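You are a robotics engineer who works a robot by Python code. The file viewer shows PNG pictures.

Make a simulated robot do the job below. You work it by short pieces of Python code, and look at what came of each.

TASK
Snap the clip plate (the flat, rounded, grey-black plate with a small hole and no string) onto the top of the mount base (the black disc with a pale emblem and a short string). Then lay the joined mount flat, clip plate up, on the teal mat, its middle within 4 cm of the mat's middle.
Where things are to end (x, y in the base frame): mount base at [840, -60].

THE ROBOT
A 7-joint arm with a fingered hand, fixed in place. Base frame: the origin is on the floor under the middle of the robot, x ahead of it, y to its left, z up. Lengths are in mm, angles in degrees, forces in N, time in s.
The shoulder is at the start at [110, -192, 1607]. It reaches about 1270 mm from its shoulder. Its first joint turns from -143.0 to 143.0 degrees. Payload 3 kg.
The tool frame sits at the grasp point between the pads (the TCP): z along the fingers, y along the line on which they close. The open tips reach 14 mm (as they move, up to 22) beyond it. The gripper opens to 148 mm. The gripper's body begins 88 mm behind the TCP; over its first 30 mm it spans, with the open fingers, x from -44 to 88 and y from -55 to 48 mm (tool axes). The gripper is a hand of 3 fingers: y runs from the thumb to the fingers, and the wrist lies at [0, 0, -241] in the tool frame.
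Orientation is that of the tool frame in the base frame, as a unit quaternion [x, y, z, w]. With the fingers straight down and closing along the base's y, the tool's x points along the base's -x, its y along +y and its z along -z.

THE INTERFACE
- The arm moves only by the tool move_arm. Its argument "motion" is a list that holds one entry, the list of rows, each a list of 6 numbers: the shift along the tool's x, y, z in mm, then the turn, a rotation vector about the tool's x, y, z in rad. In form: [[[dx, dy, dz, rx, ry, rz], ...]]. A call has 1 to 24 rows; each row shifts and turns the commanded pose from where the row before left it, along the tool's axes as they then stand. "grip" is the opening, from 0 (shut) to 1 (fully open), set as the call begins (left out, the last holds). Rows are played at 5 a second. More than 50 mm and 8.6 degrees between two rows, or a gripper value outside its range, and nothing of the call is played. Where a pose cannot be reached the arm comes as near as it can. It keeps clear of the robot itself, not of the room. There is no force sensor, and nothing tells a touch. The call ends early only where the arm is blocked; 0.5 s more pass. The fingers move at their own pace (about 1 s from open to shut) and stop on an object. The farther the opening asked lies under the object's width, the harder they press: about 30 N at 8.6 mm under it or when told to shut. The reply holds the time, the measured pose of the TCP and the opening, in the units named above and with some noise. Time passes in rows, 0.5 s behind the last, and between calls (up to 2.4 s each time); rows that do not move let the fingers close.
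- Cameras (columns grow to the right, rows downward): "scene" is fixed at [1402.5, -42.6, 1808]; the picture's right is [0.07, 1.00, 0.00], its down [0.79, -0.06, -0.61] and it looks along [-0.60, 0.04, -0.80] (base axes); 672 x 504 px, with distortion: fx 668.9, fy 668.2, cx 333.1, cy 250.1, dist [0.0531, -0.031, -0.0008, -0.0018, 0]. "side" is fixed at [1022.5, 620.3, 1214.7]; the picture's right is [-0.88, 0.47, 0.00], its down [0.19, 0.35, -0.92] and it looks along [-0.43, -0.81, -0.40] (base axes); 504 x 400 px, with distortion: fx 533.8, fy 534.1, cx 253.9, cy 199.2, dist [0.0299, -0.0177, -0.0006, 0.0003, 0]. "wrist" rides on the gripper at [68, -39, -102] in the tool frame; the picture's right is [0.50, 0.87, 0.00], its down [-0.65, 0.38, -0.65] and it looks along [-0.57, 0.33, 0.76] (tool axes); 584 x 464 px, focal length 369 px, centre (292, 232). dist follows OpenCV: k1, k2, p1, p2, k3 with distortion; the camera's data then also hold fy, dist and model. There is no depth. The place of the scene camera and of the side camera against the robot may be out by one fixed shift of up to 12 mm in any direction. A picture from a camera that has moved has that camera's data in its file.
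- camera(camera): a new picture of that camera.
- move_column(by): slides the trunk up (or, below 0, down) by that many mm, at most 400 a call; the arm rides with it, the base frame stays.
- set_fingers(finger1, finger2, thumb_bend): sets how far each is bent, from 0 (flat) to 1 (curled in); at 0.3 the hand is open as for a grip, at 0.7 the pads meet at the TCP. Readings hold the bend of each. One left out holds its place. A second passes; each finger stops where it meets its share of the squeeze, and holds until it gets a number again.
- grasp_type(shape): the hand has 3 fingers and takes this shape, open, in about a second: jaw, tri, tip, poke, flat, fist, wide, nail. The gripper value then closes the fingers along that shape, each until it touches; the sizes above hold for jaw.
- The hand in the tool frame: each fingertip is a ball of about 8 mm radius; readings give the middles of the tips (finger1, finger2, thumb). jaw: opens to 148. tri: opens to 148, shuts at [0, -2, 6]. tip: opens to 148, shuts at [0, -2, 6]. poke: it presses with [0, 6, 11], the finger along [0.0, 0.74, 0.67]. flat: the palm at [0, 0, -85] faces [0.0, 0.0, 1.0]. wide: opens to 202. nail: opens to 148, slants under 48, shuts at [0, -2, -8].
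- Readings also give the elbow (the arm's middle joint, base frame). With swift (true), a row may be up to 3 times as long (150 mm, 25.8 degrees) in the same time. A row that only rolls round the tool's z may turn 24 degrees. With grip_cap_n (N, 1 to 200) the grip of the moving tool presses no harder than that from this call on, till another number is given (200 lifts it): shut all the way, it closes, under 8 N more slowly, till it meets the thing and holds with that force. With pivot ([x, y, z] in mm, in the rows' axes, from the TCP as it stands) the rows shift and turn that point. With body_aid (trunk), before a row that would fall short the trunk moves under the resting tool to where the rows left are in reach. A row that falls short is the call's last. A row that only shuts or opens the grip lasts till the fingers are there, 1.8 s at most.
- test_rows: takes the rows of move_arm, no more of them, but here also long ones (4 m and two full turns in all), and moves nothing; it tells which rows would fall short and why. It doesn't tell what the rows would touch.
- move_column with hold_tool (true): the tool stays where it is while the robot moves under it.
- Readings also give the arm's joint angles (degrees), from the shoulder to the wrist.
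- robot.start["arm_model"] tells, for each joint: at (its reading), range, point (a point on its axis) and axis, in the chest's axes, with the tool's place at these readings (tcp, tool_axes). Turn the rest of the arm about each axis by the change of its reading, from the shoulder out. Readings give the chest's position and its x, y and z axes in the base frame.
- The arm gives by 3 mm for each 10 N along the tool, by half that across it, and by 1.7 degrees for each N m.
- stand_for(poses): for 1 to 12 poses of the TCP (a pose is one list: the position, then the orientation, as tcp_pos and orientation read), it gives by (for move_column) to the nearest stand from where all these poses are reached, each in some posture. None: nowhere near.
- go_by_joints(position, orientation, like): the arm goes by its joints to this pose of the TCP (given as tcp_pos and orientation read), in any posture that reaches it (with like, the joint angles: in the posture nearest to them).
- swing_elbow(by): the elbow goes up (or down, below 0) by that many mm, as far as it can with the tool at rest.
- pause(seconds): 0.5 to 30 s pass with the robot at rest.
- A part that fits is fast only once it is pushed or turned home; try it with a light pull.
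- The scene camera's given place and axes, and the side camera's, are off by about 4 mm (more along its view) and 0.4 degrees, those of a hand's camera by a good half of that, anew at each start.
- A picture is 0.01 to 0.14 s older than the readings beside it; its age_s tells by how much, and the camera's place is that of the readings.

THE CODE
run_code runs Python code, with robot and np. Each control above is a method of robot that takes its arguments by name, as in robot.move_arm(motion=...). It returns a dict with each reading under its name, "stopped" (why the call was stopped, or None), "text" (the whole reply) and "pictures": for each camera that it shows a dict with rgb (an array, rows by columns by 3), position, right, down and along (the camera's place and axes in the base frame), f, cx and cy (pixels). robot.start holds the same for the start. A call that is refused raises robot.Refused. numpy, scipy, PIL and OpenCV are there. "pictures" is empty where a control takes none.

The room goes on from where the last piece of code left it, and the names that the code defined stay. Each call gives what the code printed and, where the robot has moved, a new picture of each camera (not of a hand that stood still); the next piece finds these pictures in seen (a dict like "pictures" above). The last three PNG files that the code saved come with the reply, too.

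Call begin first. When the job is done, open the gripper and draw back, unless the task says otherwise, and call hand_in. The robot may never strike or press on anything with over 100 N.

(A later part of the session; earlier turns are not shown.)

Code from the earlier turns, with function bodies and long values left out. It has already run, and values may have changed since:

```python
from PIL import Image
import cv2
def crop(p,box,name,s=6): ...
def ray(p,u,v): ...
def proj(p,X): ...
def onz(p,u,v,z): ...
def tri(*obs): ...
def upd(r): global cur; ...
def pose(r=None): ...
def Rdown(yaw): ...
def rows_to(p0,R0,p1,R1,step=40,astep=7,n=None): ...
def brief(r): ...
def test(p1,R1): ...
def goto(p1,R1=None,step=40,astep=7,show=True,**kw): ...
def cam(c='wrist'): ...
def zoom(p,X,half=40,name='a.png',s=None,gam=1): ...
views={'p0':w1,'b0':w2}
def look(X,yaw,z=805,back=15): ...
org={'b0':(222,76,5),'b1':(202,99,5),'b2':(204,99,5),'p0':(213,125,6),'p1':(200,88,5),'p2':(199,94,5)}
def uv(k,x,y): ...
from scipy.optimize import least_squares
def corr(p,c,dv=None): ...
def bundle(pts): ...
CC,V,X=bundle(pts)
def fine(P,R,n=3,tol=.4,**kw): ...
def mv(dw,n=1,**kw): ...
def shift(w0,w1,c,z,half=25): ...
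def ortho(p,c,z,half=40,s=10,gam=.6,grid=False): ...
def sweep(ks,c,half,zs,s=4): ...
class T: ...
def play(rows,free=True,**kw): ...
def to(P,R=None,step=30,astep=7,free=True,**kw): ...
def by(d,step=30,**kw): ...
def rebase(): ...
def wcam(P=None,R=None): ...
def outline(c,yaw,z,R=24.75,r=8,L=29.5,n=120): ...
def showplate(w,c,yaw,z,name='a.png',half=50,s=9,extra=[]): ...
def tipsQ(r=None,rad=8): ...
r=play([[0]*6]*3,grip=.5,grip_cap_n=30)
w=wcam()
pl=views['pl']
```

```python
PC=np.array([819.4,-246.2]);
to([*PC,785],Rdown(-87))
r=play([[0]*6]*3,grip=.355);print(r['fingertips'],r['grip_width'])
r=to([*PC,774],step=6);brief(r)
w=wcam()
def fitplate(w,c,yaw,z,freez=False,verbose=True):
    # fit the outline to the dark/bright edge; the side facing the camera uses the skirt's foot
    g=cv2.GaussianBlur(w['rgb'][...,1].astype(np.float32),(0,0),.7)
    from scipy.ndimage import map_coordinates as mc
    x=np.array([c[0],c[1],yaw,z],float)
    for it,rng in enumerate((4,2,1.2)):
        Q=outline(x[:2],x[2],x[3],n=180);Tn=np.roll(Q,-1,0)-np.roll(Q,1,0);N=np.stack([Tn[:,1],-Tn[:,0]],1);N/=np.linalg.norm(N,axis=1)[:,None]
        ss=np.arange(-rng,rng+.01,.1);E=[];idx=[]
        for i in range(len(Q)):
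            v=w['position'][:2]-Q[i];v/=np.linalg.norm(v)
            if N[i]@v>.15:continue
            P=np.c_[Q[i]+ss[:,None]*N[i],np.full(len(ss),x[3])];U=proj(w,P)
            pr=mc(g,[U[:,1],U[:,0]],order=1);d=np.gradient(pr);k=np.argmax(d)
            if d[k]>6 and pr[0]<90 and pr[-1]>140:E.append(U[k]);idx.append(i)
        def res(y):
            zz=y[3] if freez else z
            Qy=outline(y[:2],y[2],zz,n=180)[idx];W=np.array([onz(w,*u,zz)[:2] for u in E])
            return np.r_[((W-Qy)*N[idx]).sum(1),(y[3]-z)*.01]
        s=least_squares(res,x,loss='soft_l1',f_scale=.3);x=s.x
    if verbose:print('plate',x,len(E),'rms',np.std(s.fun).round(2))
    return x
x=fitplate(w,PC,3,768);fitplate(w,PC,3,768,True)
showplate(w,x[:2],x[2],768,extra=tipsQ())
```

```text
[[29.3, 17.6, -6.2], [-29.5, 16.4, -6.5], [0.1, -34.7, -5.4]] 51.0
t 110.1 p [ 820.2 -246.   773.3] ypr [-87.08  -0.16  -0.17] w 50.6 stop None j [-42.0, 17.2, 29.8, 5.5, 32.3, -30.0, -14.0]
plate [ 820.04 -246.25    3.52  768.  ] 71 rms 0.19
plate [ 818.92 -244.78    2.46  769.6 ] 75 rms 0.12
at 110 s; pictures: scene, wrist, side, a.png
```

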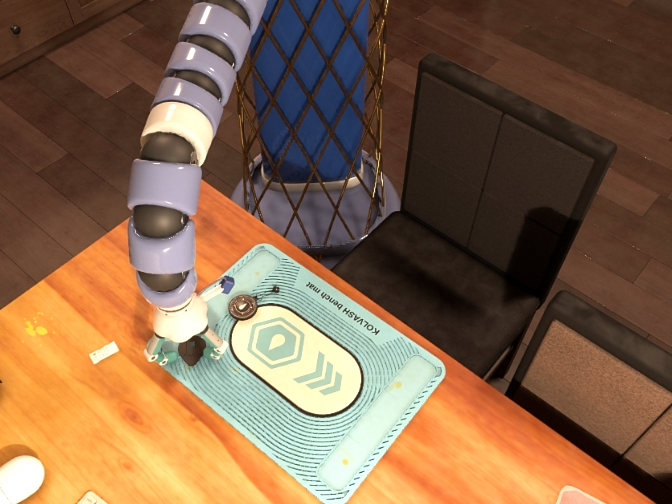

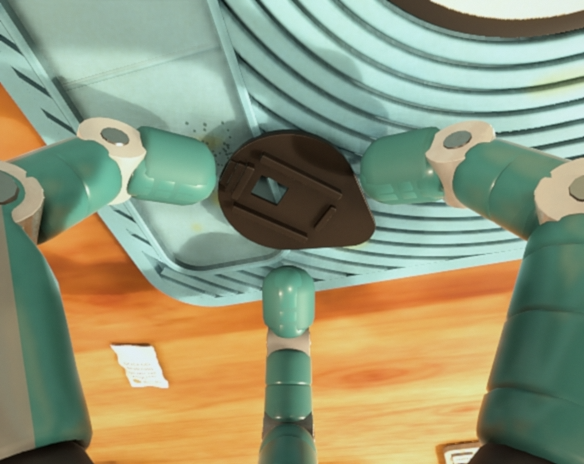

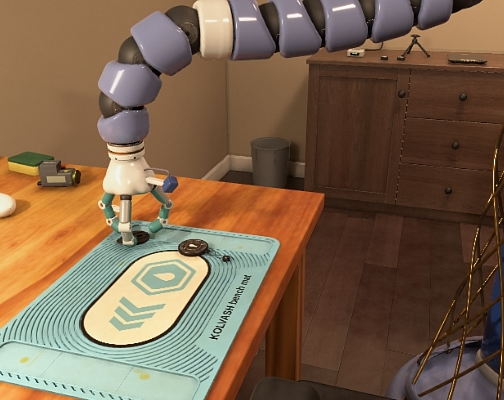

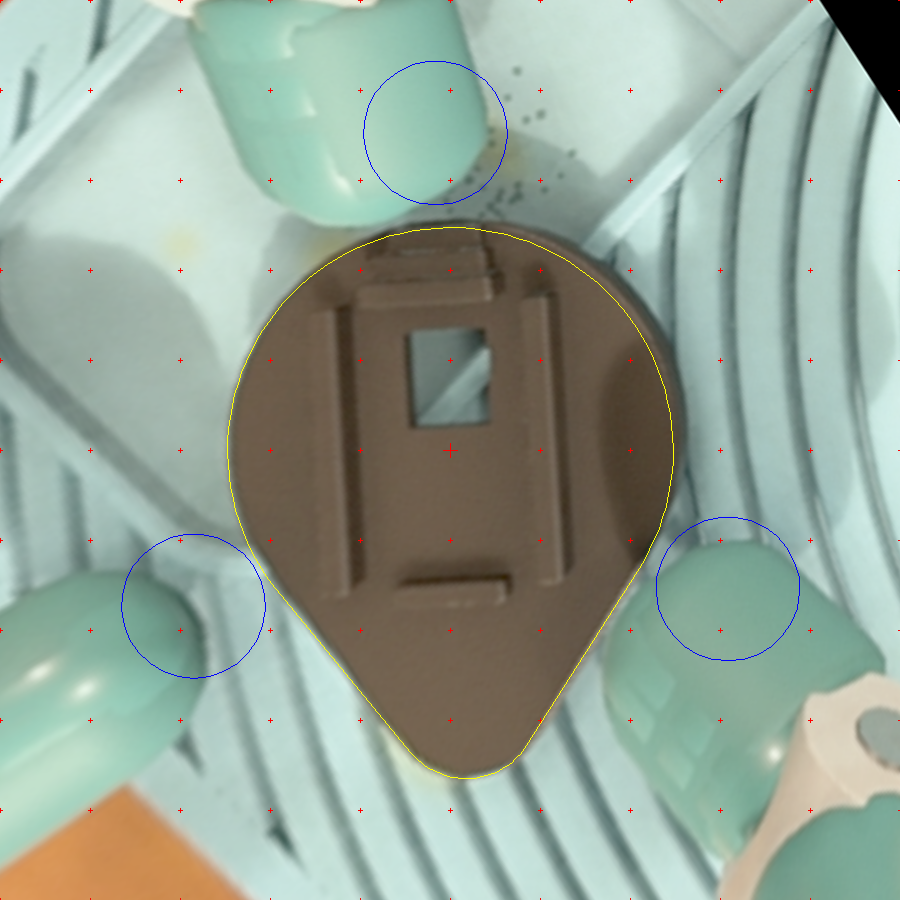

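```python
outline.__defaults__=(25,8,28.7,120)
r=to([820,-246.0,768],step=3,free=False);print(r['tcp_pos'],r['fingertips'])
r=to([820,-246.0,763.5],step=1.5,free=False);print(r['tcp_pos'],r['fingertips'])
r=play([[0,0,.6,0,0,0]]*3+[[0]*6]*4,free=False,grip=0,grip_cap_n=6);brief(r);print(r['fingertips'],r['bend'])
print([np.hypot(t[0],t[1]).round(1) for t in r['fingertips']],T.p)
w=wcam()
zoom(w,[820,-246,765],140,'a.png',gam=.6)
```

```text
[821.1, -245.4, 767.6] [[29.9, 17.6, -5.9], [-29.5, 16.4, -6.5], [0.1, -34.7, -5.4]]
[821.4, -246.1, 765.8] [[29.4, 16.6, -6.9], [-28.5, 17.2, -4.7], [0.1, -34.7, -5.4]]
t 113.7 p [ 820.5 -246.1  763.7] ypr [-87.25  -0.08  -0.08] w 42.6 stop None j [-41.0, 17.3, 28.9, 5.3, 31.4, -29.5, -14.0]
[[25.5, 14.5, -9.1], [-26.4, 14.4, -9.3], [-0.4, -31.2, -6.8]] [0.63, 0.63, 0.51]
[np.float64(29.3), np.float64(30.1), np.float64(31.2)] [ 820.  -246.   761.7]
a.png origin 146 75 scale 3
at 114 s; pictures: scene, wrist, side, a.png
```

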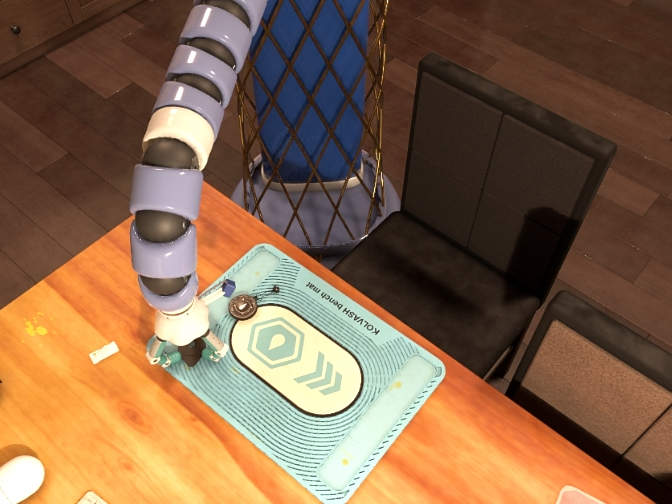

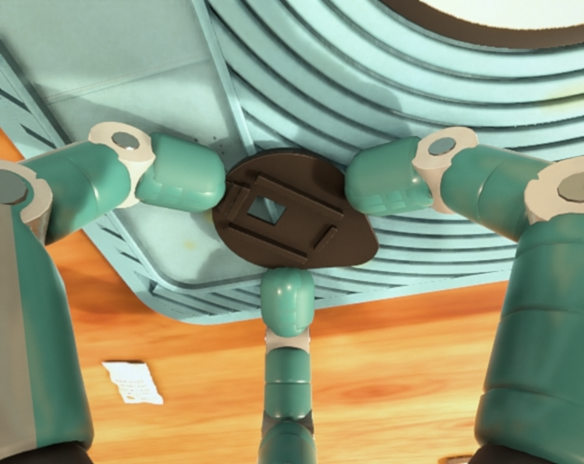

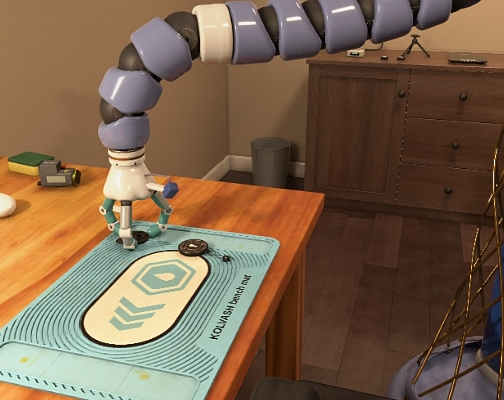

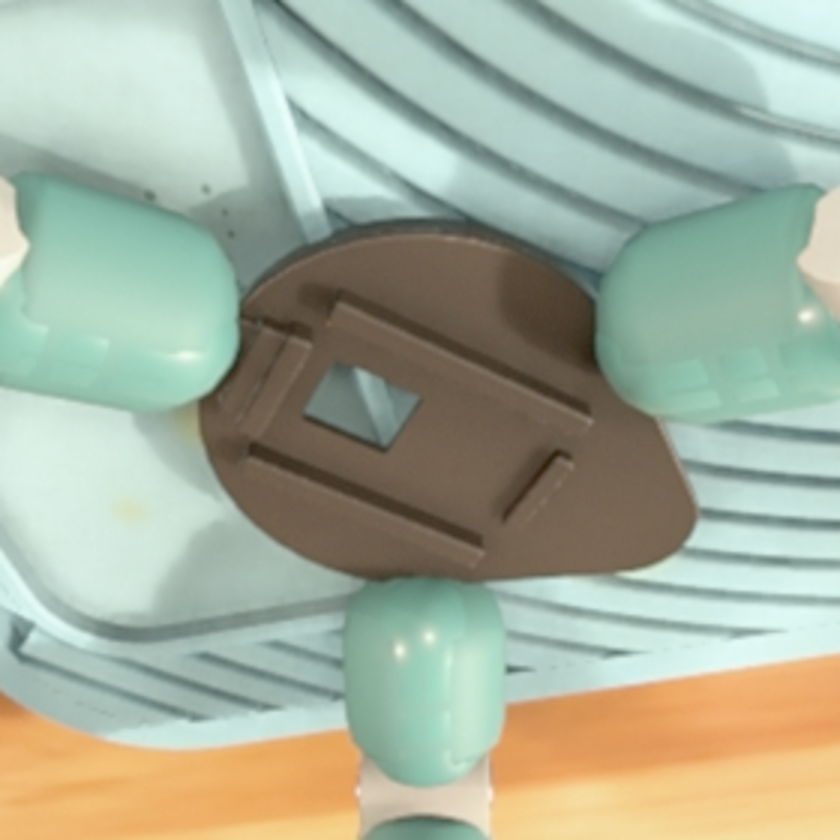

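```python
def holeuv(w,w0,box=(235,170,345,255)):
    a=cv2.GaussianBlur(w0['rgb'][box[1]:box[3],box[0]:box[2],0].astype(np.float32),(0,0),1).clip(0,110)
    b=cv2.GaussianBlur(w['rgb'][box[1]:box[3],box[0]:box[2],0].astype(np.float32),(0,0),1).clip(0,110)
    _,M=cv2.findTransformECC(a,b,np.eye(2,3,dtype=np.float32),cv2.MOTION_TRANSLATION);return M[:,2]
w_g=w
r=to([820,-246,767.5],step=2,free=False);w=wcam();print(r['t'],r['tcp_pos'],r['grip_width'],r['fingertips'],holeuv(w,w_g))
for i in range(4):
    r=upd(robot.pause(seconds=2));w=wcam();print(r['t'],r['grip_width'],r['fingertips'],holeuv(w,w_g))
zoom(w,[820,-246,768],140,'a.png',gam=.6)
```

```text
114.9 [819.0, -245.6, 766.8] 41.3 [[25.3, 13.4, -8.3], [-24.9, 14.1, -7.8], [-0.4, -29.9, -7.0]] [-2.43 -5.86]
116.9 41.3 [[25.2, 14.2, -9.1], [-24.9, 14.1, -7.8], [-0.4, -29.9, -7.0]] [-2.66 -5.75]
118.9 41.3 [[25.0, 13.7, -8.6], [-24.9, 14.1, -7.8], [-0.4, -29.9, -7.0]] [-1.9  -5.86]
120.9 41.4 [[24.0, 14.7, -9.1], [-24.5, 14.2, -8.5], [-0.5, -30.4, -6.4]] [-2.45 -7.56]
122.9 45.6 [[23.9, 14.1, -9.5], [-24.3, 14.0, -9.4], [-0.5, -30.4, -6.4]] [-3.82 -8.4 ]
a.png origin 146 70 scale 3
at 123 s; pictures: scene, wrist, side, a.png
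```

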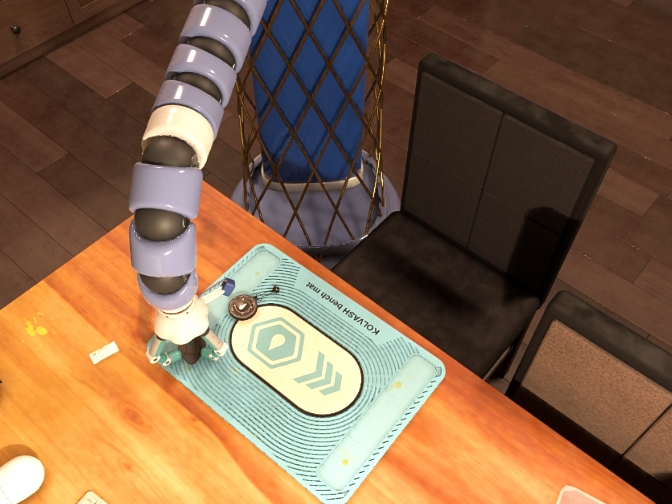

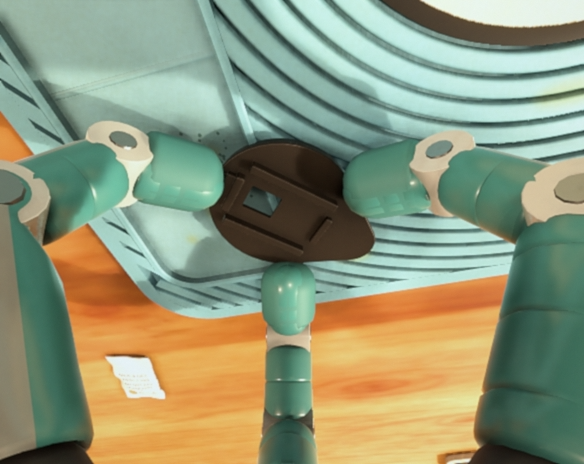

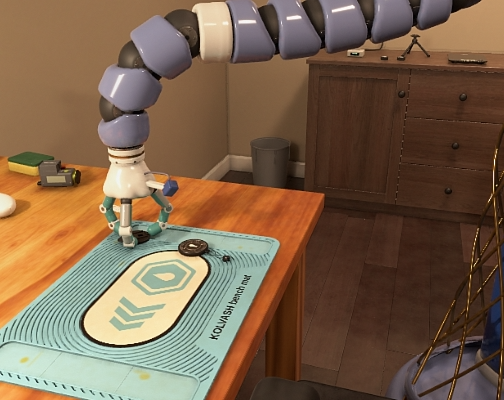

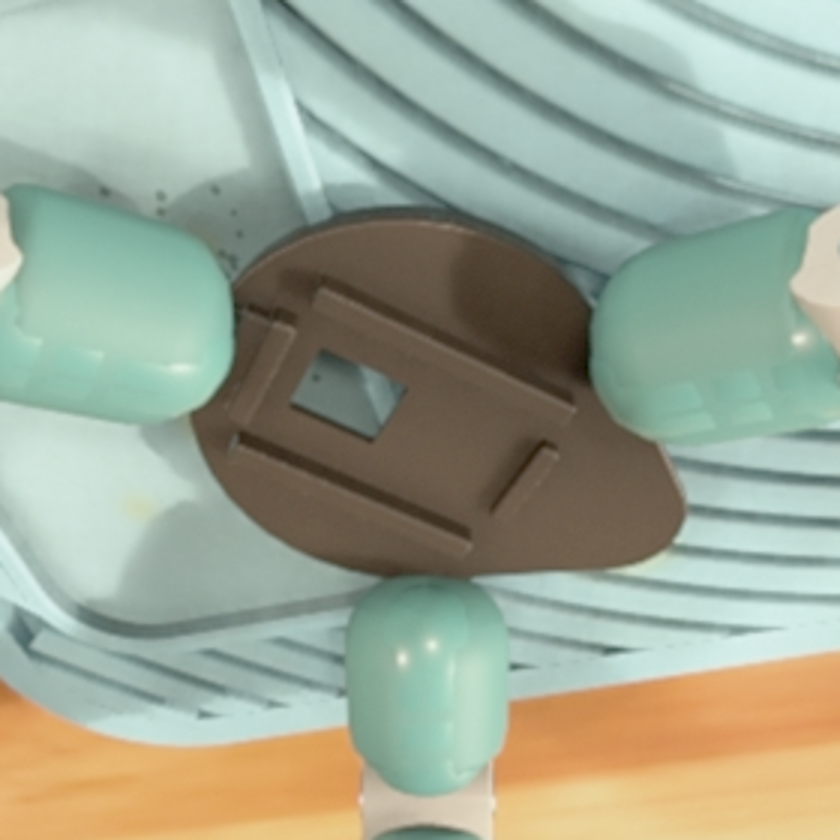

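```python
nn=np.array([.726,-.687]);tt=np.array([.687,.726])
def nt(n,t):return n*nn+t*tt
print(T.p[:2]@nn,T.p[:2]@tt,nt(790,388),nt(811,388),nt(812.5,357))
r=to([820,-246,765.7],step=2,free=False);print(r['tcp_pos'],r['grip_width'],r['fingertips'])
r=to([*nt(785,389),765.7],Rdown(-105),step=4,astep=3,free=False);brief(r);print(r['fingertips'])
w=wcam();print(holeuv(w,w_g))
x=fitplate(w,T.p,-15,768)
showplate(w,x[:2],x[2],768,extra=tipsQ())
```

```text
764.3220000000001 384.74400000000014 [ 840.1  -261.04] [ 855.34 -275.47] [ 835.13 -299.01]
[819.2, -245.4, 767.0] 45.6 [[23.9, 14.1, -9.5], [-24.3, 14.0, -9.4], [-0.5, -30.4, -6.4]]
t 125.1 p [ 834.6 -255.9  767.9] ypr [-104.79    0.21   -0.27] w 44.5 stop None j [-37.0, 20.9, 26.6, 2.1, 22.0, -27.3, -1.6]
[[24.5, 12.0, -8.6], [-23.9, 10.3, -10.5], [-0.5, -34.9, -6.7]]
[-13.4  -13.39]
plate [ 832.55 -254.27  -15.13  768.  ] 71 rms 0.25
at 125 s; pictures: scene, wrist, side, a.png
```

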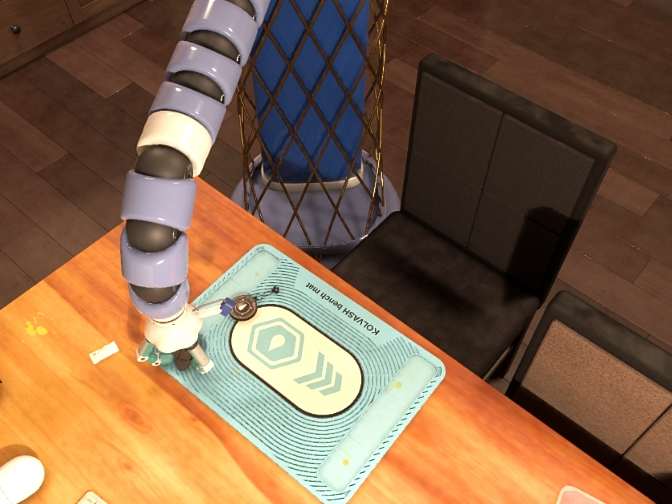

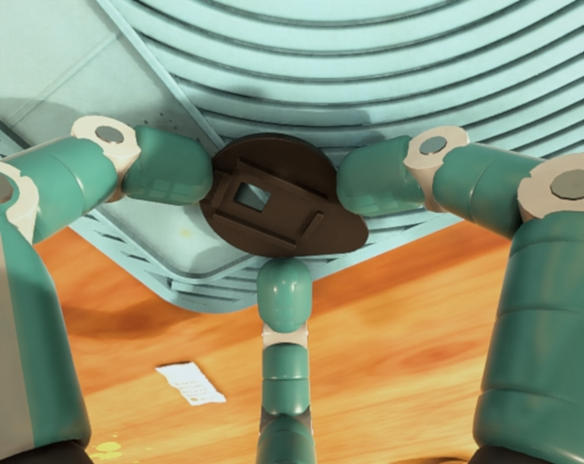

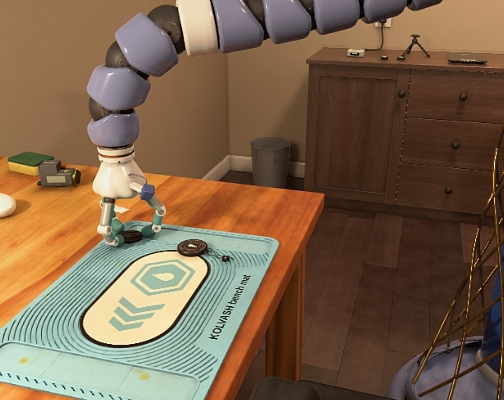

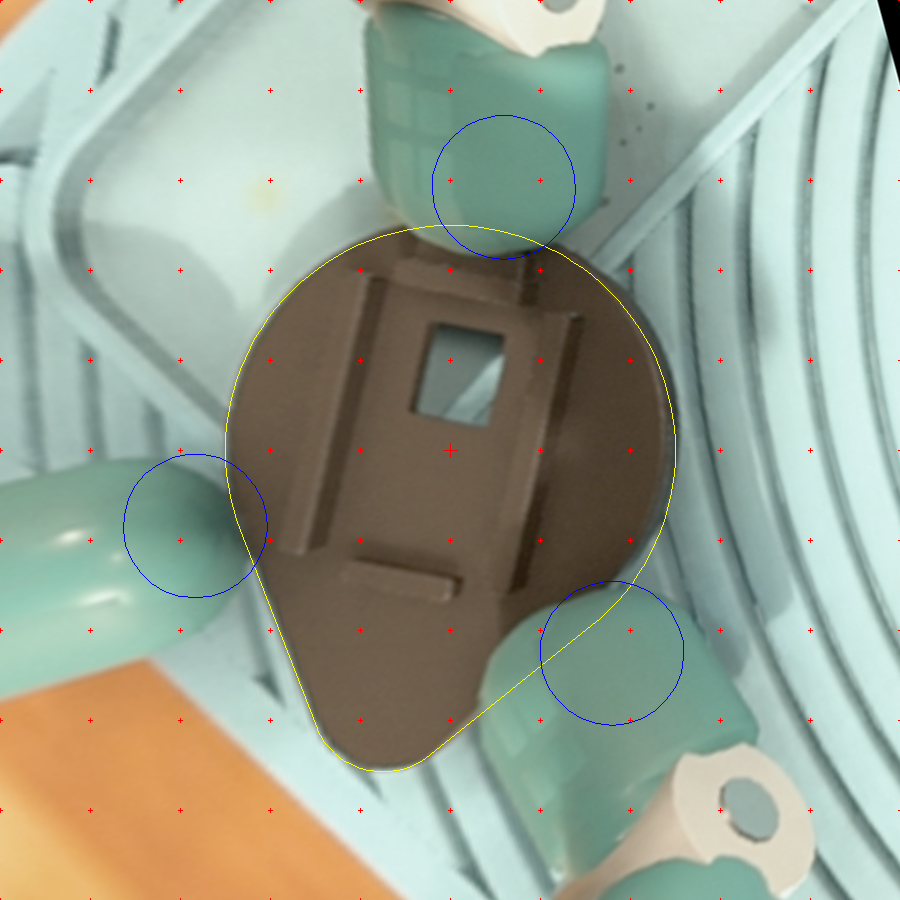

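```python
r=to([*nt(792,389),766.2],Rdown(-134),step=3,astep=3,free=False);brief(r);print(r['fingertips'])
r=play([[0]*6]*3,free=False,grip=.33);brief(r);print(r['fingertips'])
w=wcam()
x=fitplate(w,T.p,-43,768);print(x[:2]@nn,x[:2]@tt)
showplate(w,x[:2],x[2],768,extra=tipsQ())
```

```text
t 127.6 p [ 839.7 -261.9  767.2] ypr [-133.95    0.13   -0.32] w 45.2 stop None j [-33.7, 24.1, 25.0, -1.5, 14.3, -24.4, 24.7]
[[25.3, 11.3, -9.1], [-26.2, 13.6, -8.9], [0.5, -31.9, -7.9]]
t 128.6 p [ 840.2 -261.9  766.9] ypr [-134.1     0.13   -0.32] w 47.2 stop None j [-33.6, 24.1, 25.0, -1.4, 14.3, -24.4, 24.8]
[[25.4, 11.7, -9.2], [-27.5, 14.2, -8.9], [-0.1, -32.2, -7.4]]
Traceback (most recent call last):
  File "code35", line 5, in <module>
    x=fitplate(w,T.p,-43,768);print(x[:2]@nn,x[:2]@tt)
  File "code31", line 25, in fitplate
    s=least_squares(res,x,loss='soft_l1',f_scale=.3);x=s.x
  File "code31", line 24, in res
    return np.r_[((W-Qy)*N[idx]).sum(1),(y[3]-z)*.01]
                   ~^~~
ValueError: operands could not be broadcast together with shapes (0,) (0,2)
at 129 s; pictures: scene, wrist, side
```

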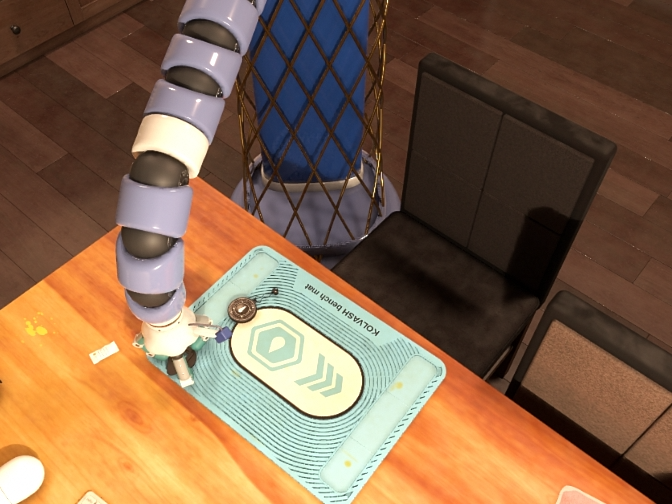

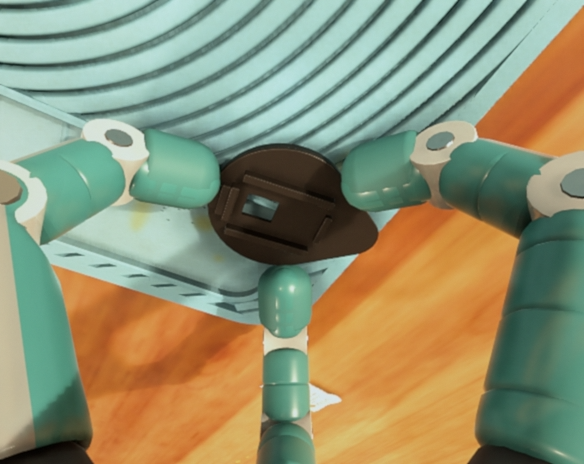

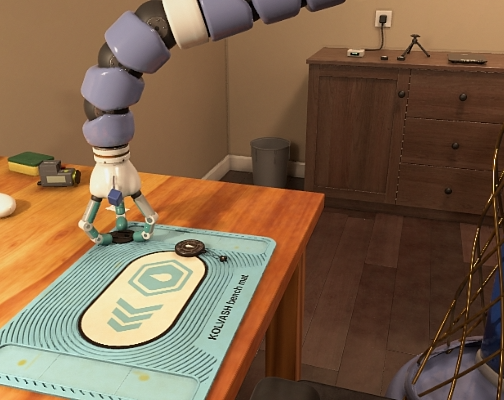

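```python
r=by([0,0,6],step=3,free=False,grip=.38)
r=by([0,0,18],step=9)
w=wcam();w_m=w
Image.fromarray(ortho(w,[835,-280],763.5,70,7,grid=True)).save('a.png')
showplate(w,[839,-261],-45,768,'b.png')
```

```text
at 130 s; pictures: scene, wrist, side, a.png, b.png
```

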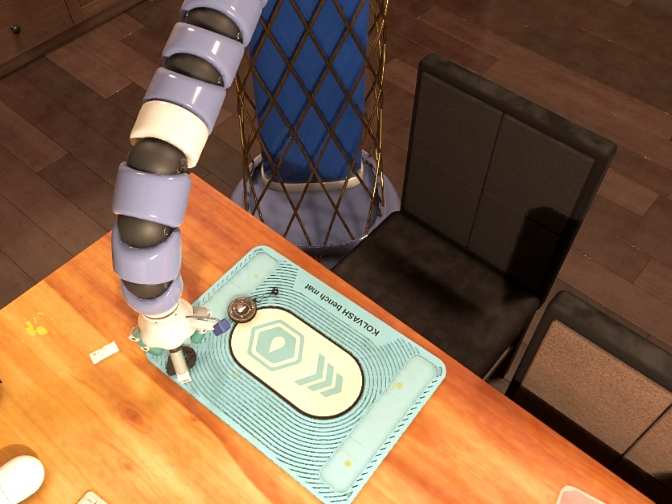

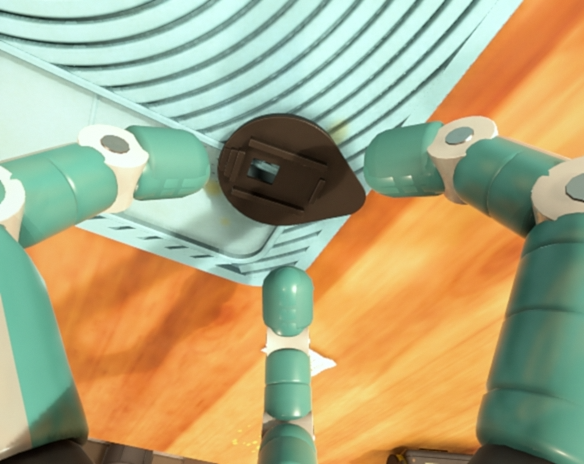

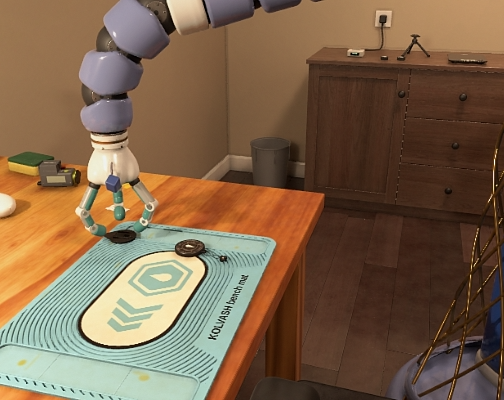

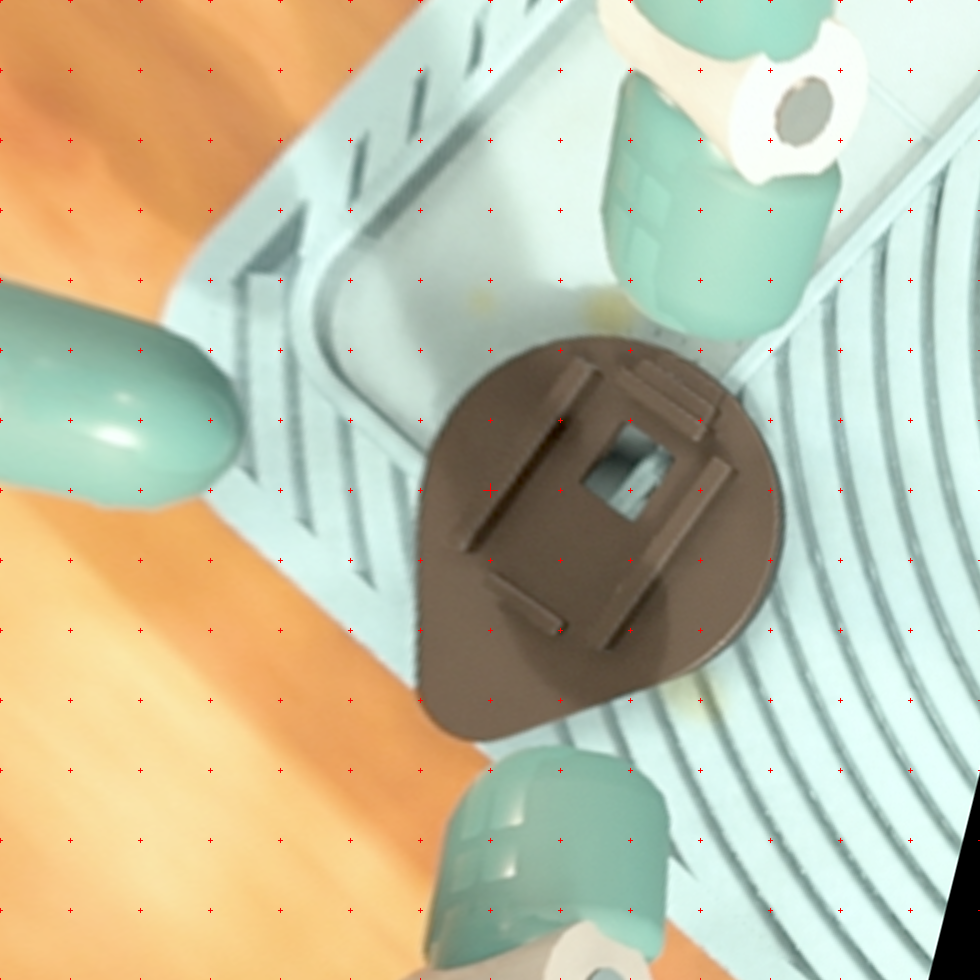

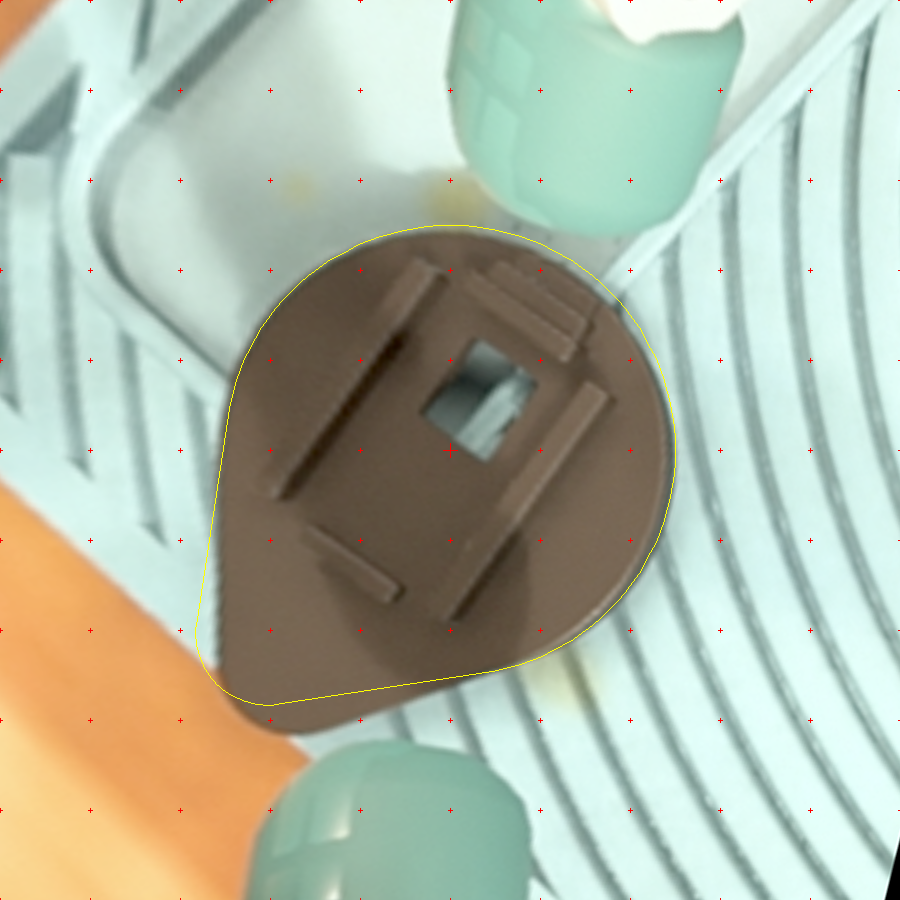

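```python
nn=np.array([.736,-.677]);tt=np.array([.677,.736])
to([839.3,-261.8,780],Rdown(-127.5),step=10)
r=play([[0]*6]*2,grip=.355);print(r['fingertips'])
r=to([839.3,-261.8,768],step=4);brief(r)
r=to([*nt(812,366),768],step=3,free=False);brief(r);print(r['fingertips'])
w=wcam()
Image.fromarray(ortho(w,[835,-280],763.5,70,7,grid=True)).save('a.png')
showplate(w,T.p,-37,768,'b.png',extra=tipsQ())
```

```text
[[27.4, 16.5, -6.6], [-28.4, 16.0, -4.8], [-0.2, -33.1, -4.4]]
t 133.5 p [ 838.8 -260.9  768.7] ypr [-127.38   -0.15   -0.2 ] w 52.4 stop None j [-34.8, 23.9, 25.6, -1.3, 14.6, -24.6, 18.3]
t 135.4 p [ 844.5 -279.7  768.5] ypr [-127.38   -0.1    -0.31] w 52.4 stop None j [-30.9, 23.5, 24.0, -0.4, 14.9, -25.3, 18.2]
[[29.8, 16.7, -4.3], [-29.9, 17.2, -5.6], [0.1, -34.0, -5.3]]
at 135 s; pictures: scene, wrist, side, a.png, b.png
```

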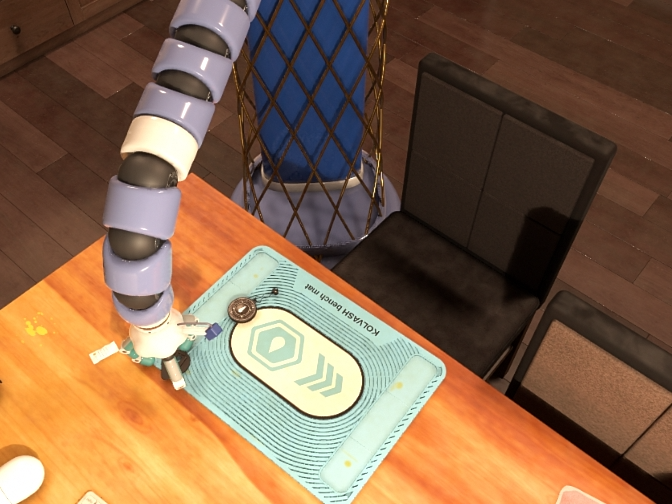

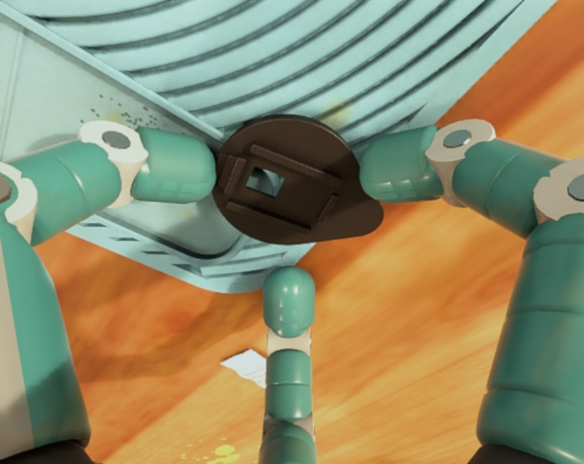

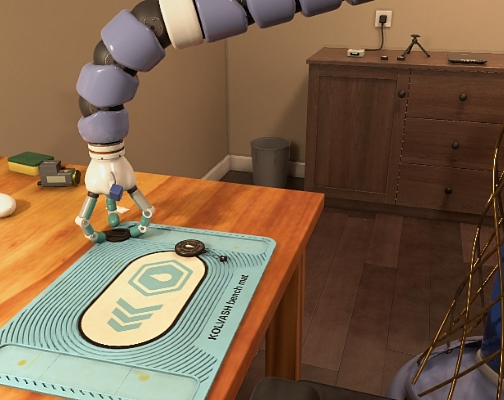

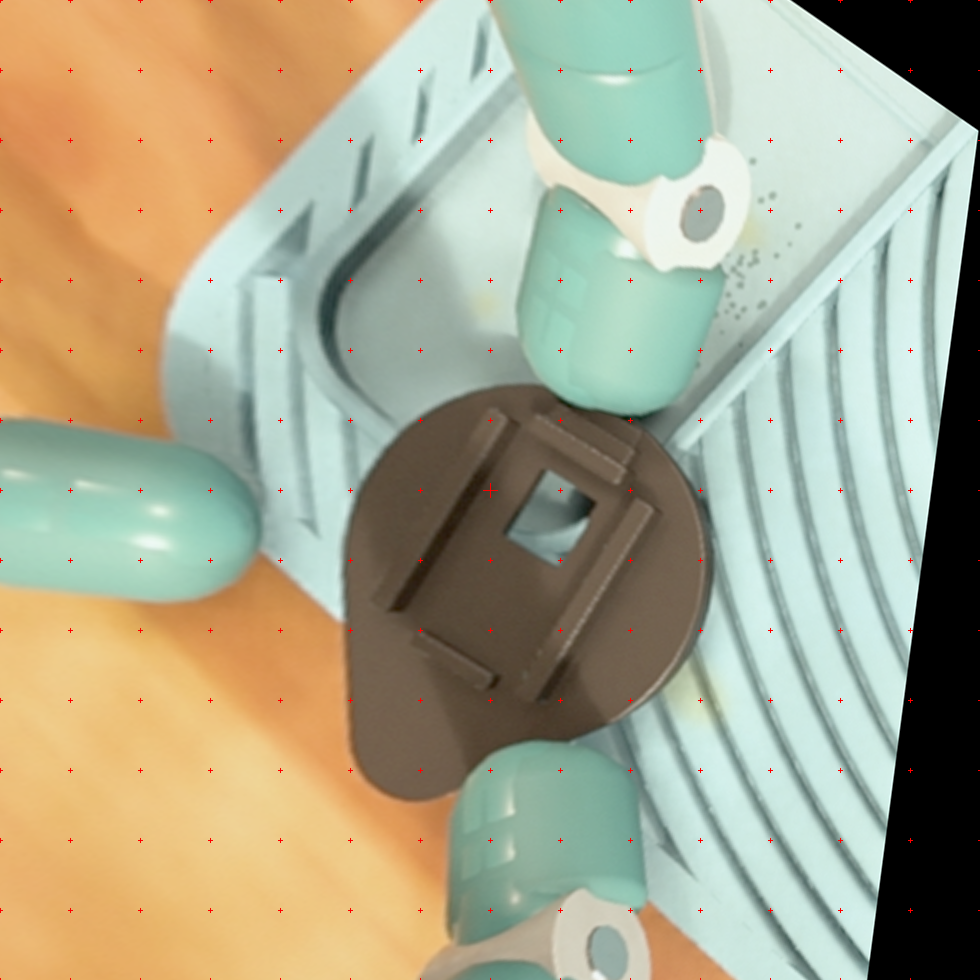

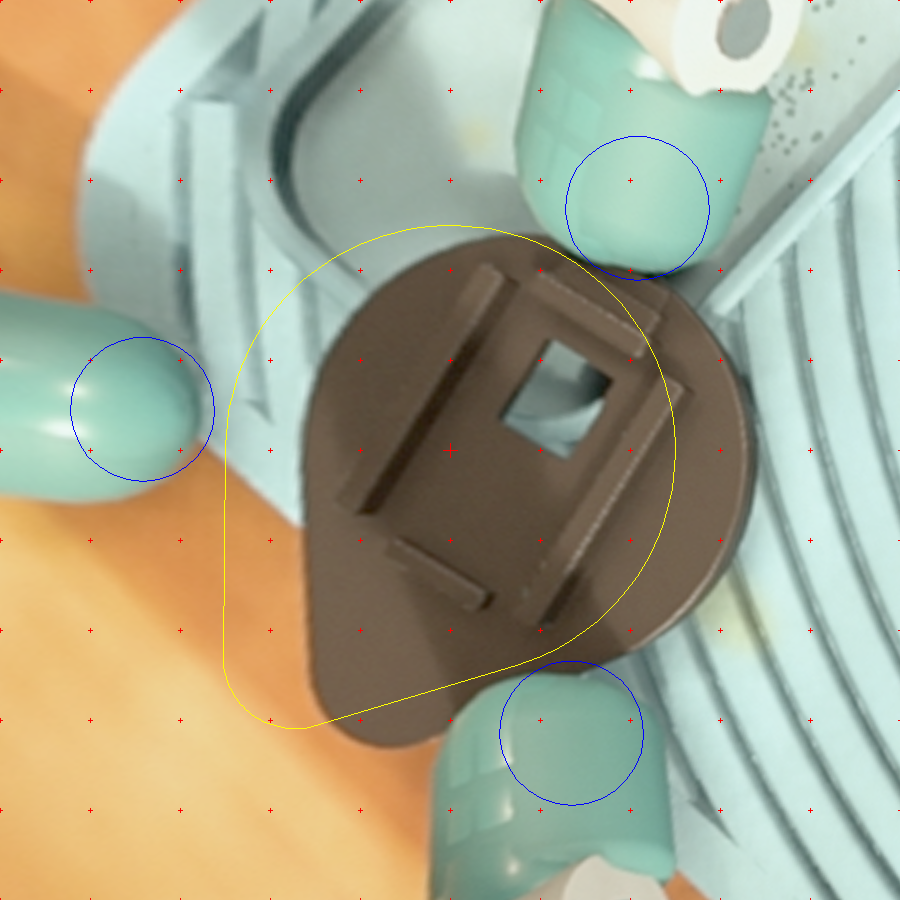

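```python
r=to([846.3,-272.2,768],Rdown(-124),step=3,free=False)
r=play([[0,0,.7,0,0,0]]*3,free=False,grip=.315);brief(r);print(r['fingertips'],T.p)
r=to([*nt(824,358),765.9],Rdown(-130),step=3,free=False);brief(r);print(r['fingertips'])
w=wcam()
Image.fromarray(ortho(w,[835,-280],763.5,70,7,grid=True)).save('a.png')
showplate(w,T.p,-37,768,'b.png',extra=tipsQ())
```

```text
t 137.8 p [ 846.2 -271.2  765.2] ypr [-123.69    0.26   -0.25] w 47.8 stop None j [-31.5, 23.3, 24.0, -0.2, 15.6, -25.3, 15.3]
[[27.6, 15.9, -7.7], [-27.2, 15.6, -7.8], [-0.2, -31.1, -8.0]] [ 846.3 -272.2  765.9]
t 139.9 p [ 849.3 -295.2  766. ] ypr [-129.69    0.26   -0.01] w 48.0 stop None j [-27.7, 23.5, 22.8, -0.2, 14.5, -25.2, 20.1]
[[28.2, 14.5, -7.6], [-27.2, 15.6, -7.8], [-0.8, -32.0, -7.5]]
at 140 s; pictures: scene, wrist, side, a.png, b.png
```

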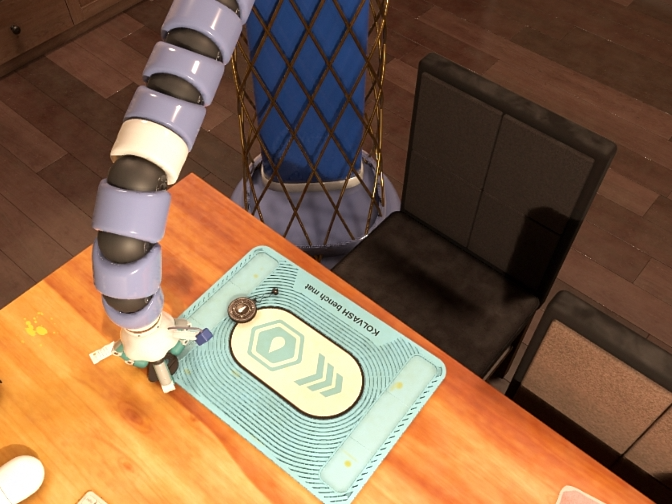

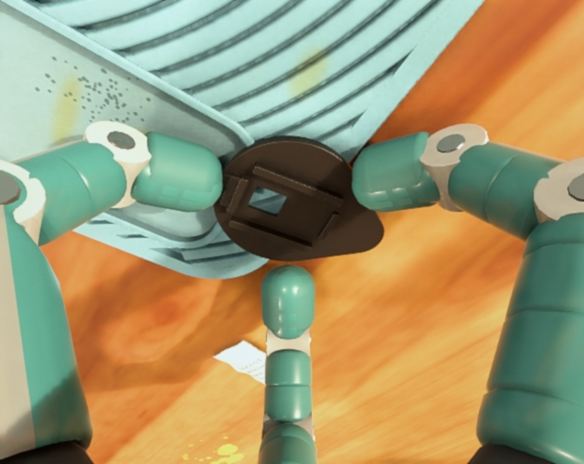

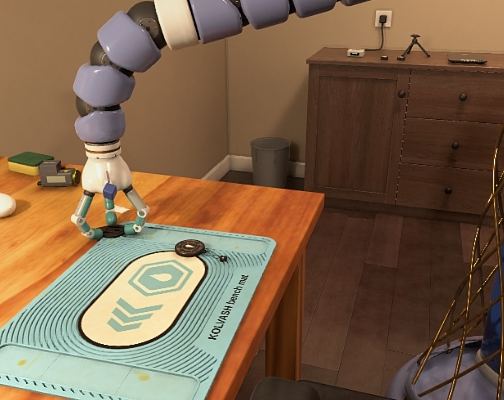

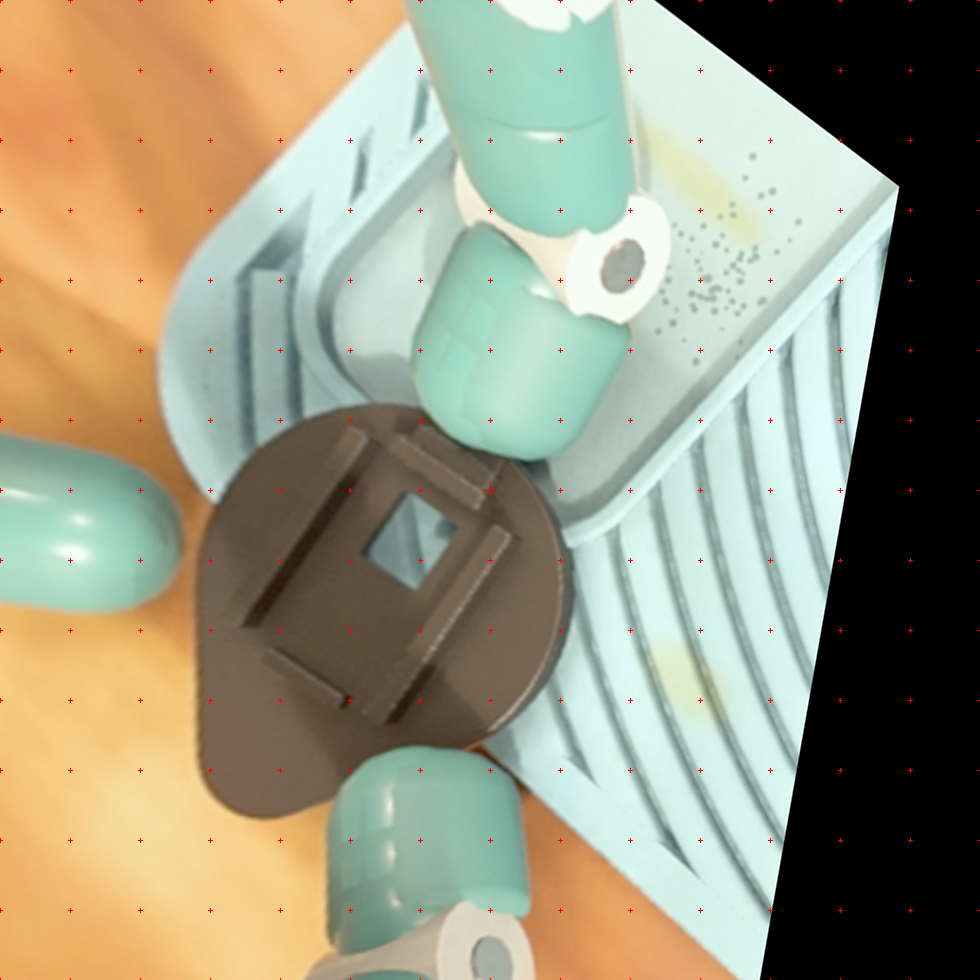

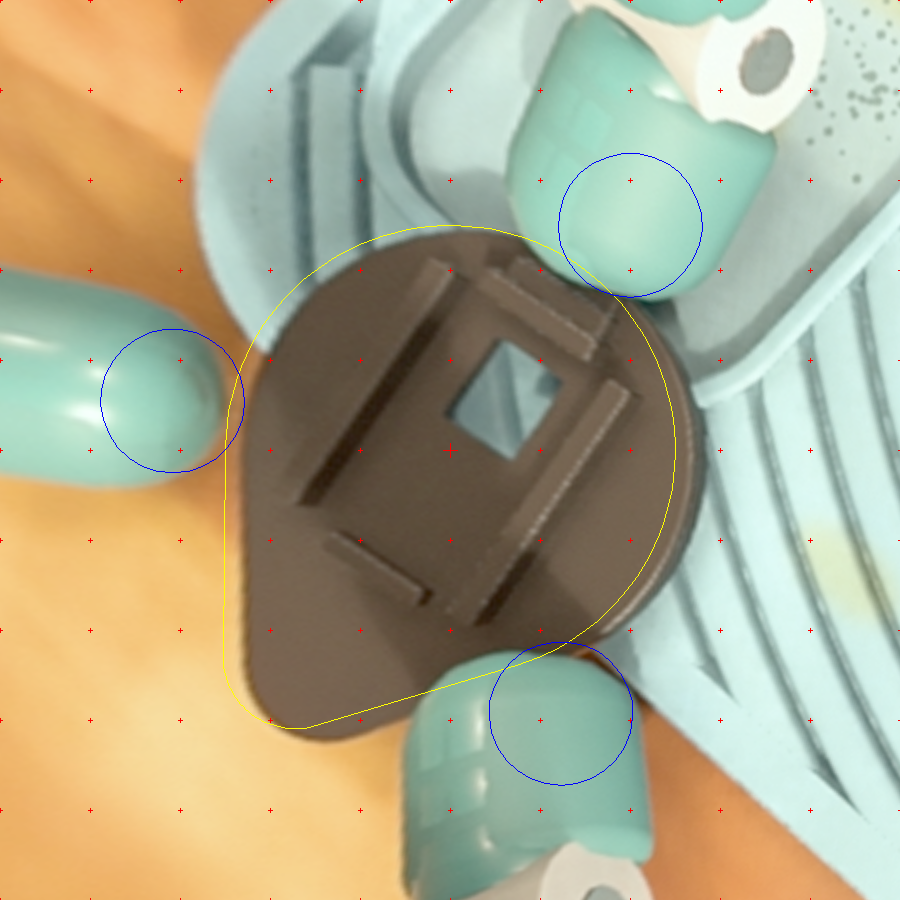

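```python
r=to([849.3,-292.6,767],Rdown(-131.5),step=3,free=False)
r=play([[0]*6]*2,free=False,grip=.348);print(r['fingertips'],r['grip_width'])
wa=wcam()
for z in(765,763.5,762):
    r=to([849.3,-292.6,z],free=False);w=wcam()
    print(z,r['tcp_pos'],shift(wa,w,[849,-292],768,14),r['fingertips'])
showplate(w,T.p,-35,768,'b.png',extra=tipsQ())
```

```text
[[29.9, 17.1, -6.1], [-29.2, 15.9, -5.9], [1.0, -32.8, -6.2]] 50.4
765 [850.6, -292.4, 766.3] [0.55 1.36] [[29.9, 17.1, -6.1], [-29.2, 15.9, -5.9], [1.0, -32.8, -6.2]]
763.5 [850.5, -293.3, 763.6] [0.95 2.28] [[29.9, 17.1, -6.1], [-29.2, 15.9, -5.9], [1.0, -32.8, -6.2]]
762 [850.4, -292.9, 762.9] [1.5  3.47] [[29.9, 17.1, -6.1], [-29.2, 15.9, -5.9], [-0.1, -32.5, -7.2]]
at 143 s; pictures: scene, wrist, side, b.png
```

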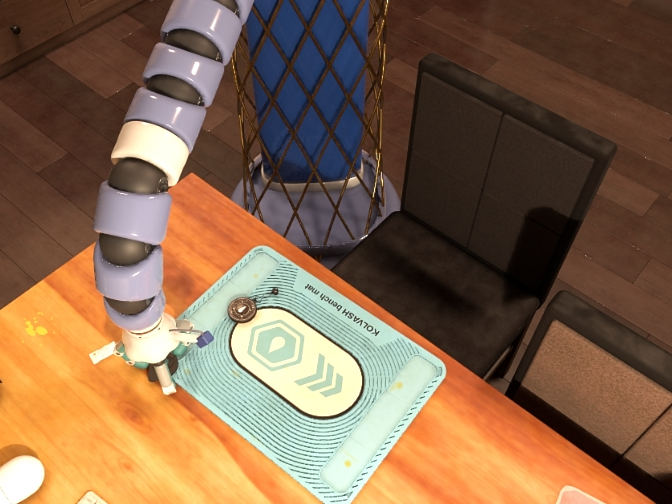

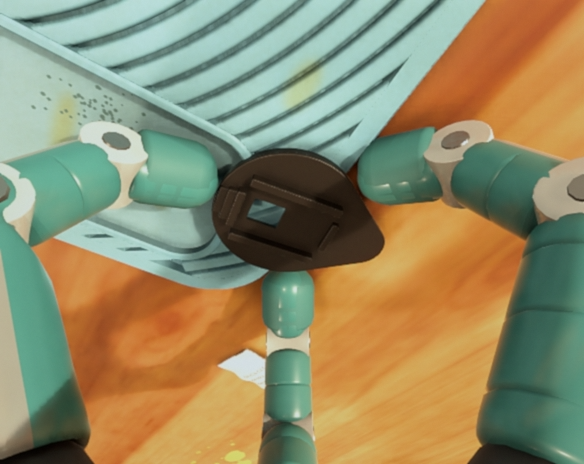

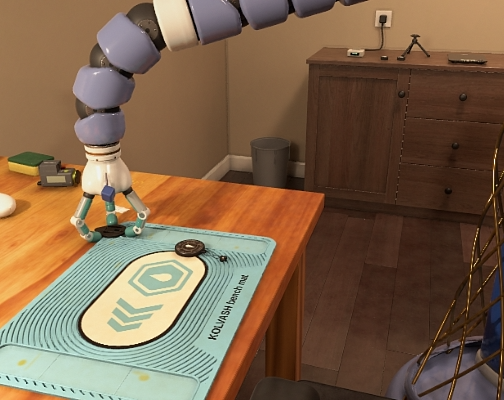

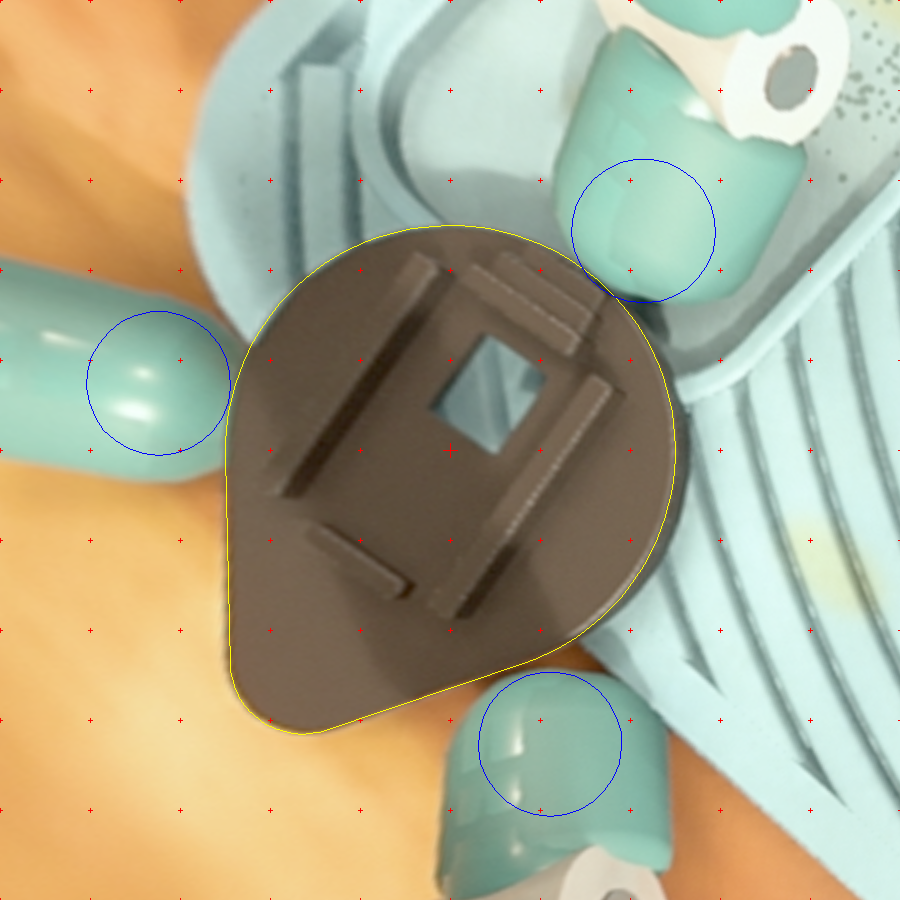

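```python
r=play([[0,0,.6,0,0,0]]*3+[[0]*6]*3,free=False,grip=0,grip_cap_n=6);brief(r);print(r['fingertips'],[np.hypot(t[0],t[1]).round(1) for t in r['fingertips']])
w_g=wcam();T_g=(T.p.copy(),T.R)
r=by([0,0,7],step=2.4,free=False);w=wcam();print(r['t'],r['tcp_pos'],r['grip_width'],r['fingertips'],holeuv(w,w_g))
for i in range(3):
    r=upd(robot.pause(seconds=2));w=wcam();print(r['t'],r['grip_width'],r['fingertips'],holeuv(w,w_g))
zoom(w,T.p,140,'a.png',gam=.6)
```

```text
t 144.8 p [ 848.9 -291.9  761.8] ypr [-131.33    0.19   -0.42] w 46.1 stop None j [-26.7, 23.5, 22.0, -0.3, 14.1, -25.0, 21.9]
[[26.2, 15.3, -6.3], [-27.0, 15.2, -7.4], [-0.3, -29.6, -7.9]] [np.float64(30.3), np.float64(31.0), np.float64(29.6)]
145.8 [849.8, -292.6, 766.0] 46.1 [[26.2, 15.3, -6.3], [-27.0, 15.2, -7.4], [0.2, -30.4, -6.3]] [-0.07 -1.52]
147.8 46.1 [[26.2, 15.3, -6.3], [-27.0, 15.2, -7.4], [0.2, -30.4, -6.3]] [-0.09 -1.55]
149.8 46.1 [[26.2, 15.3, -6.3], [-26.6, 15.0, -8.3], [1.1, -29.6, -7.5]] [ 0.65 -0.99]
151.8 46.1 [[27.0, 14.7, -8.0], [-26.6, 15.0, -8.3], [1.1, -29.6, -7.5]] [-0.34 -1.  ]
a.png origin 146 69 scale 3
at 152 s; pictures: scene, wrist, side, a.png
```

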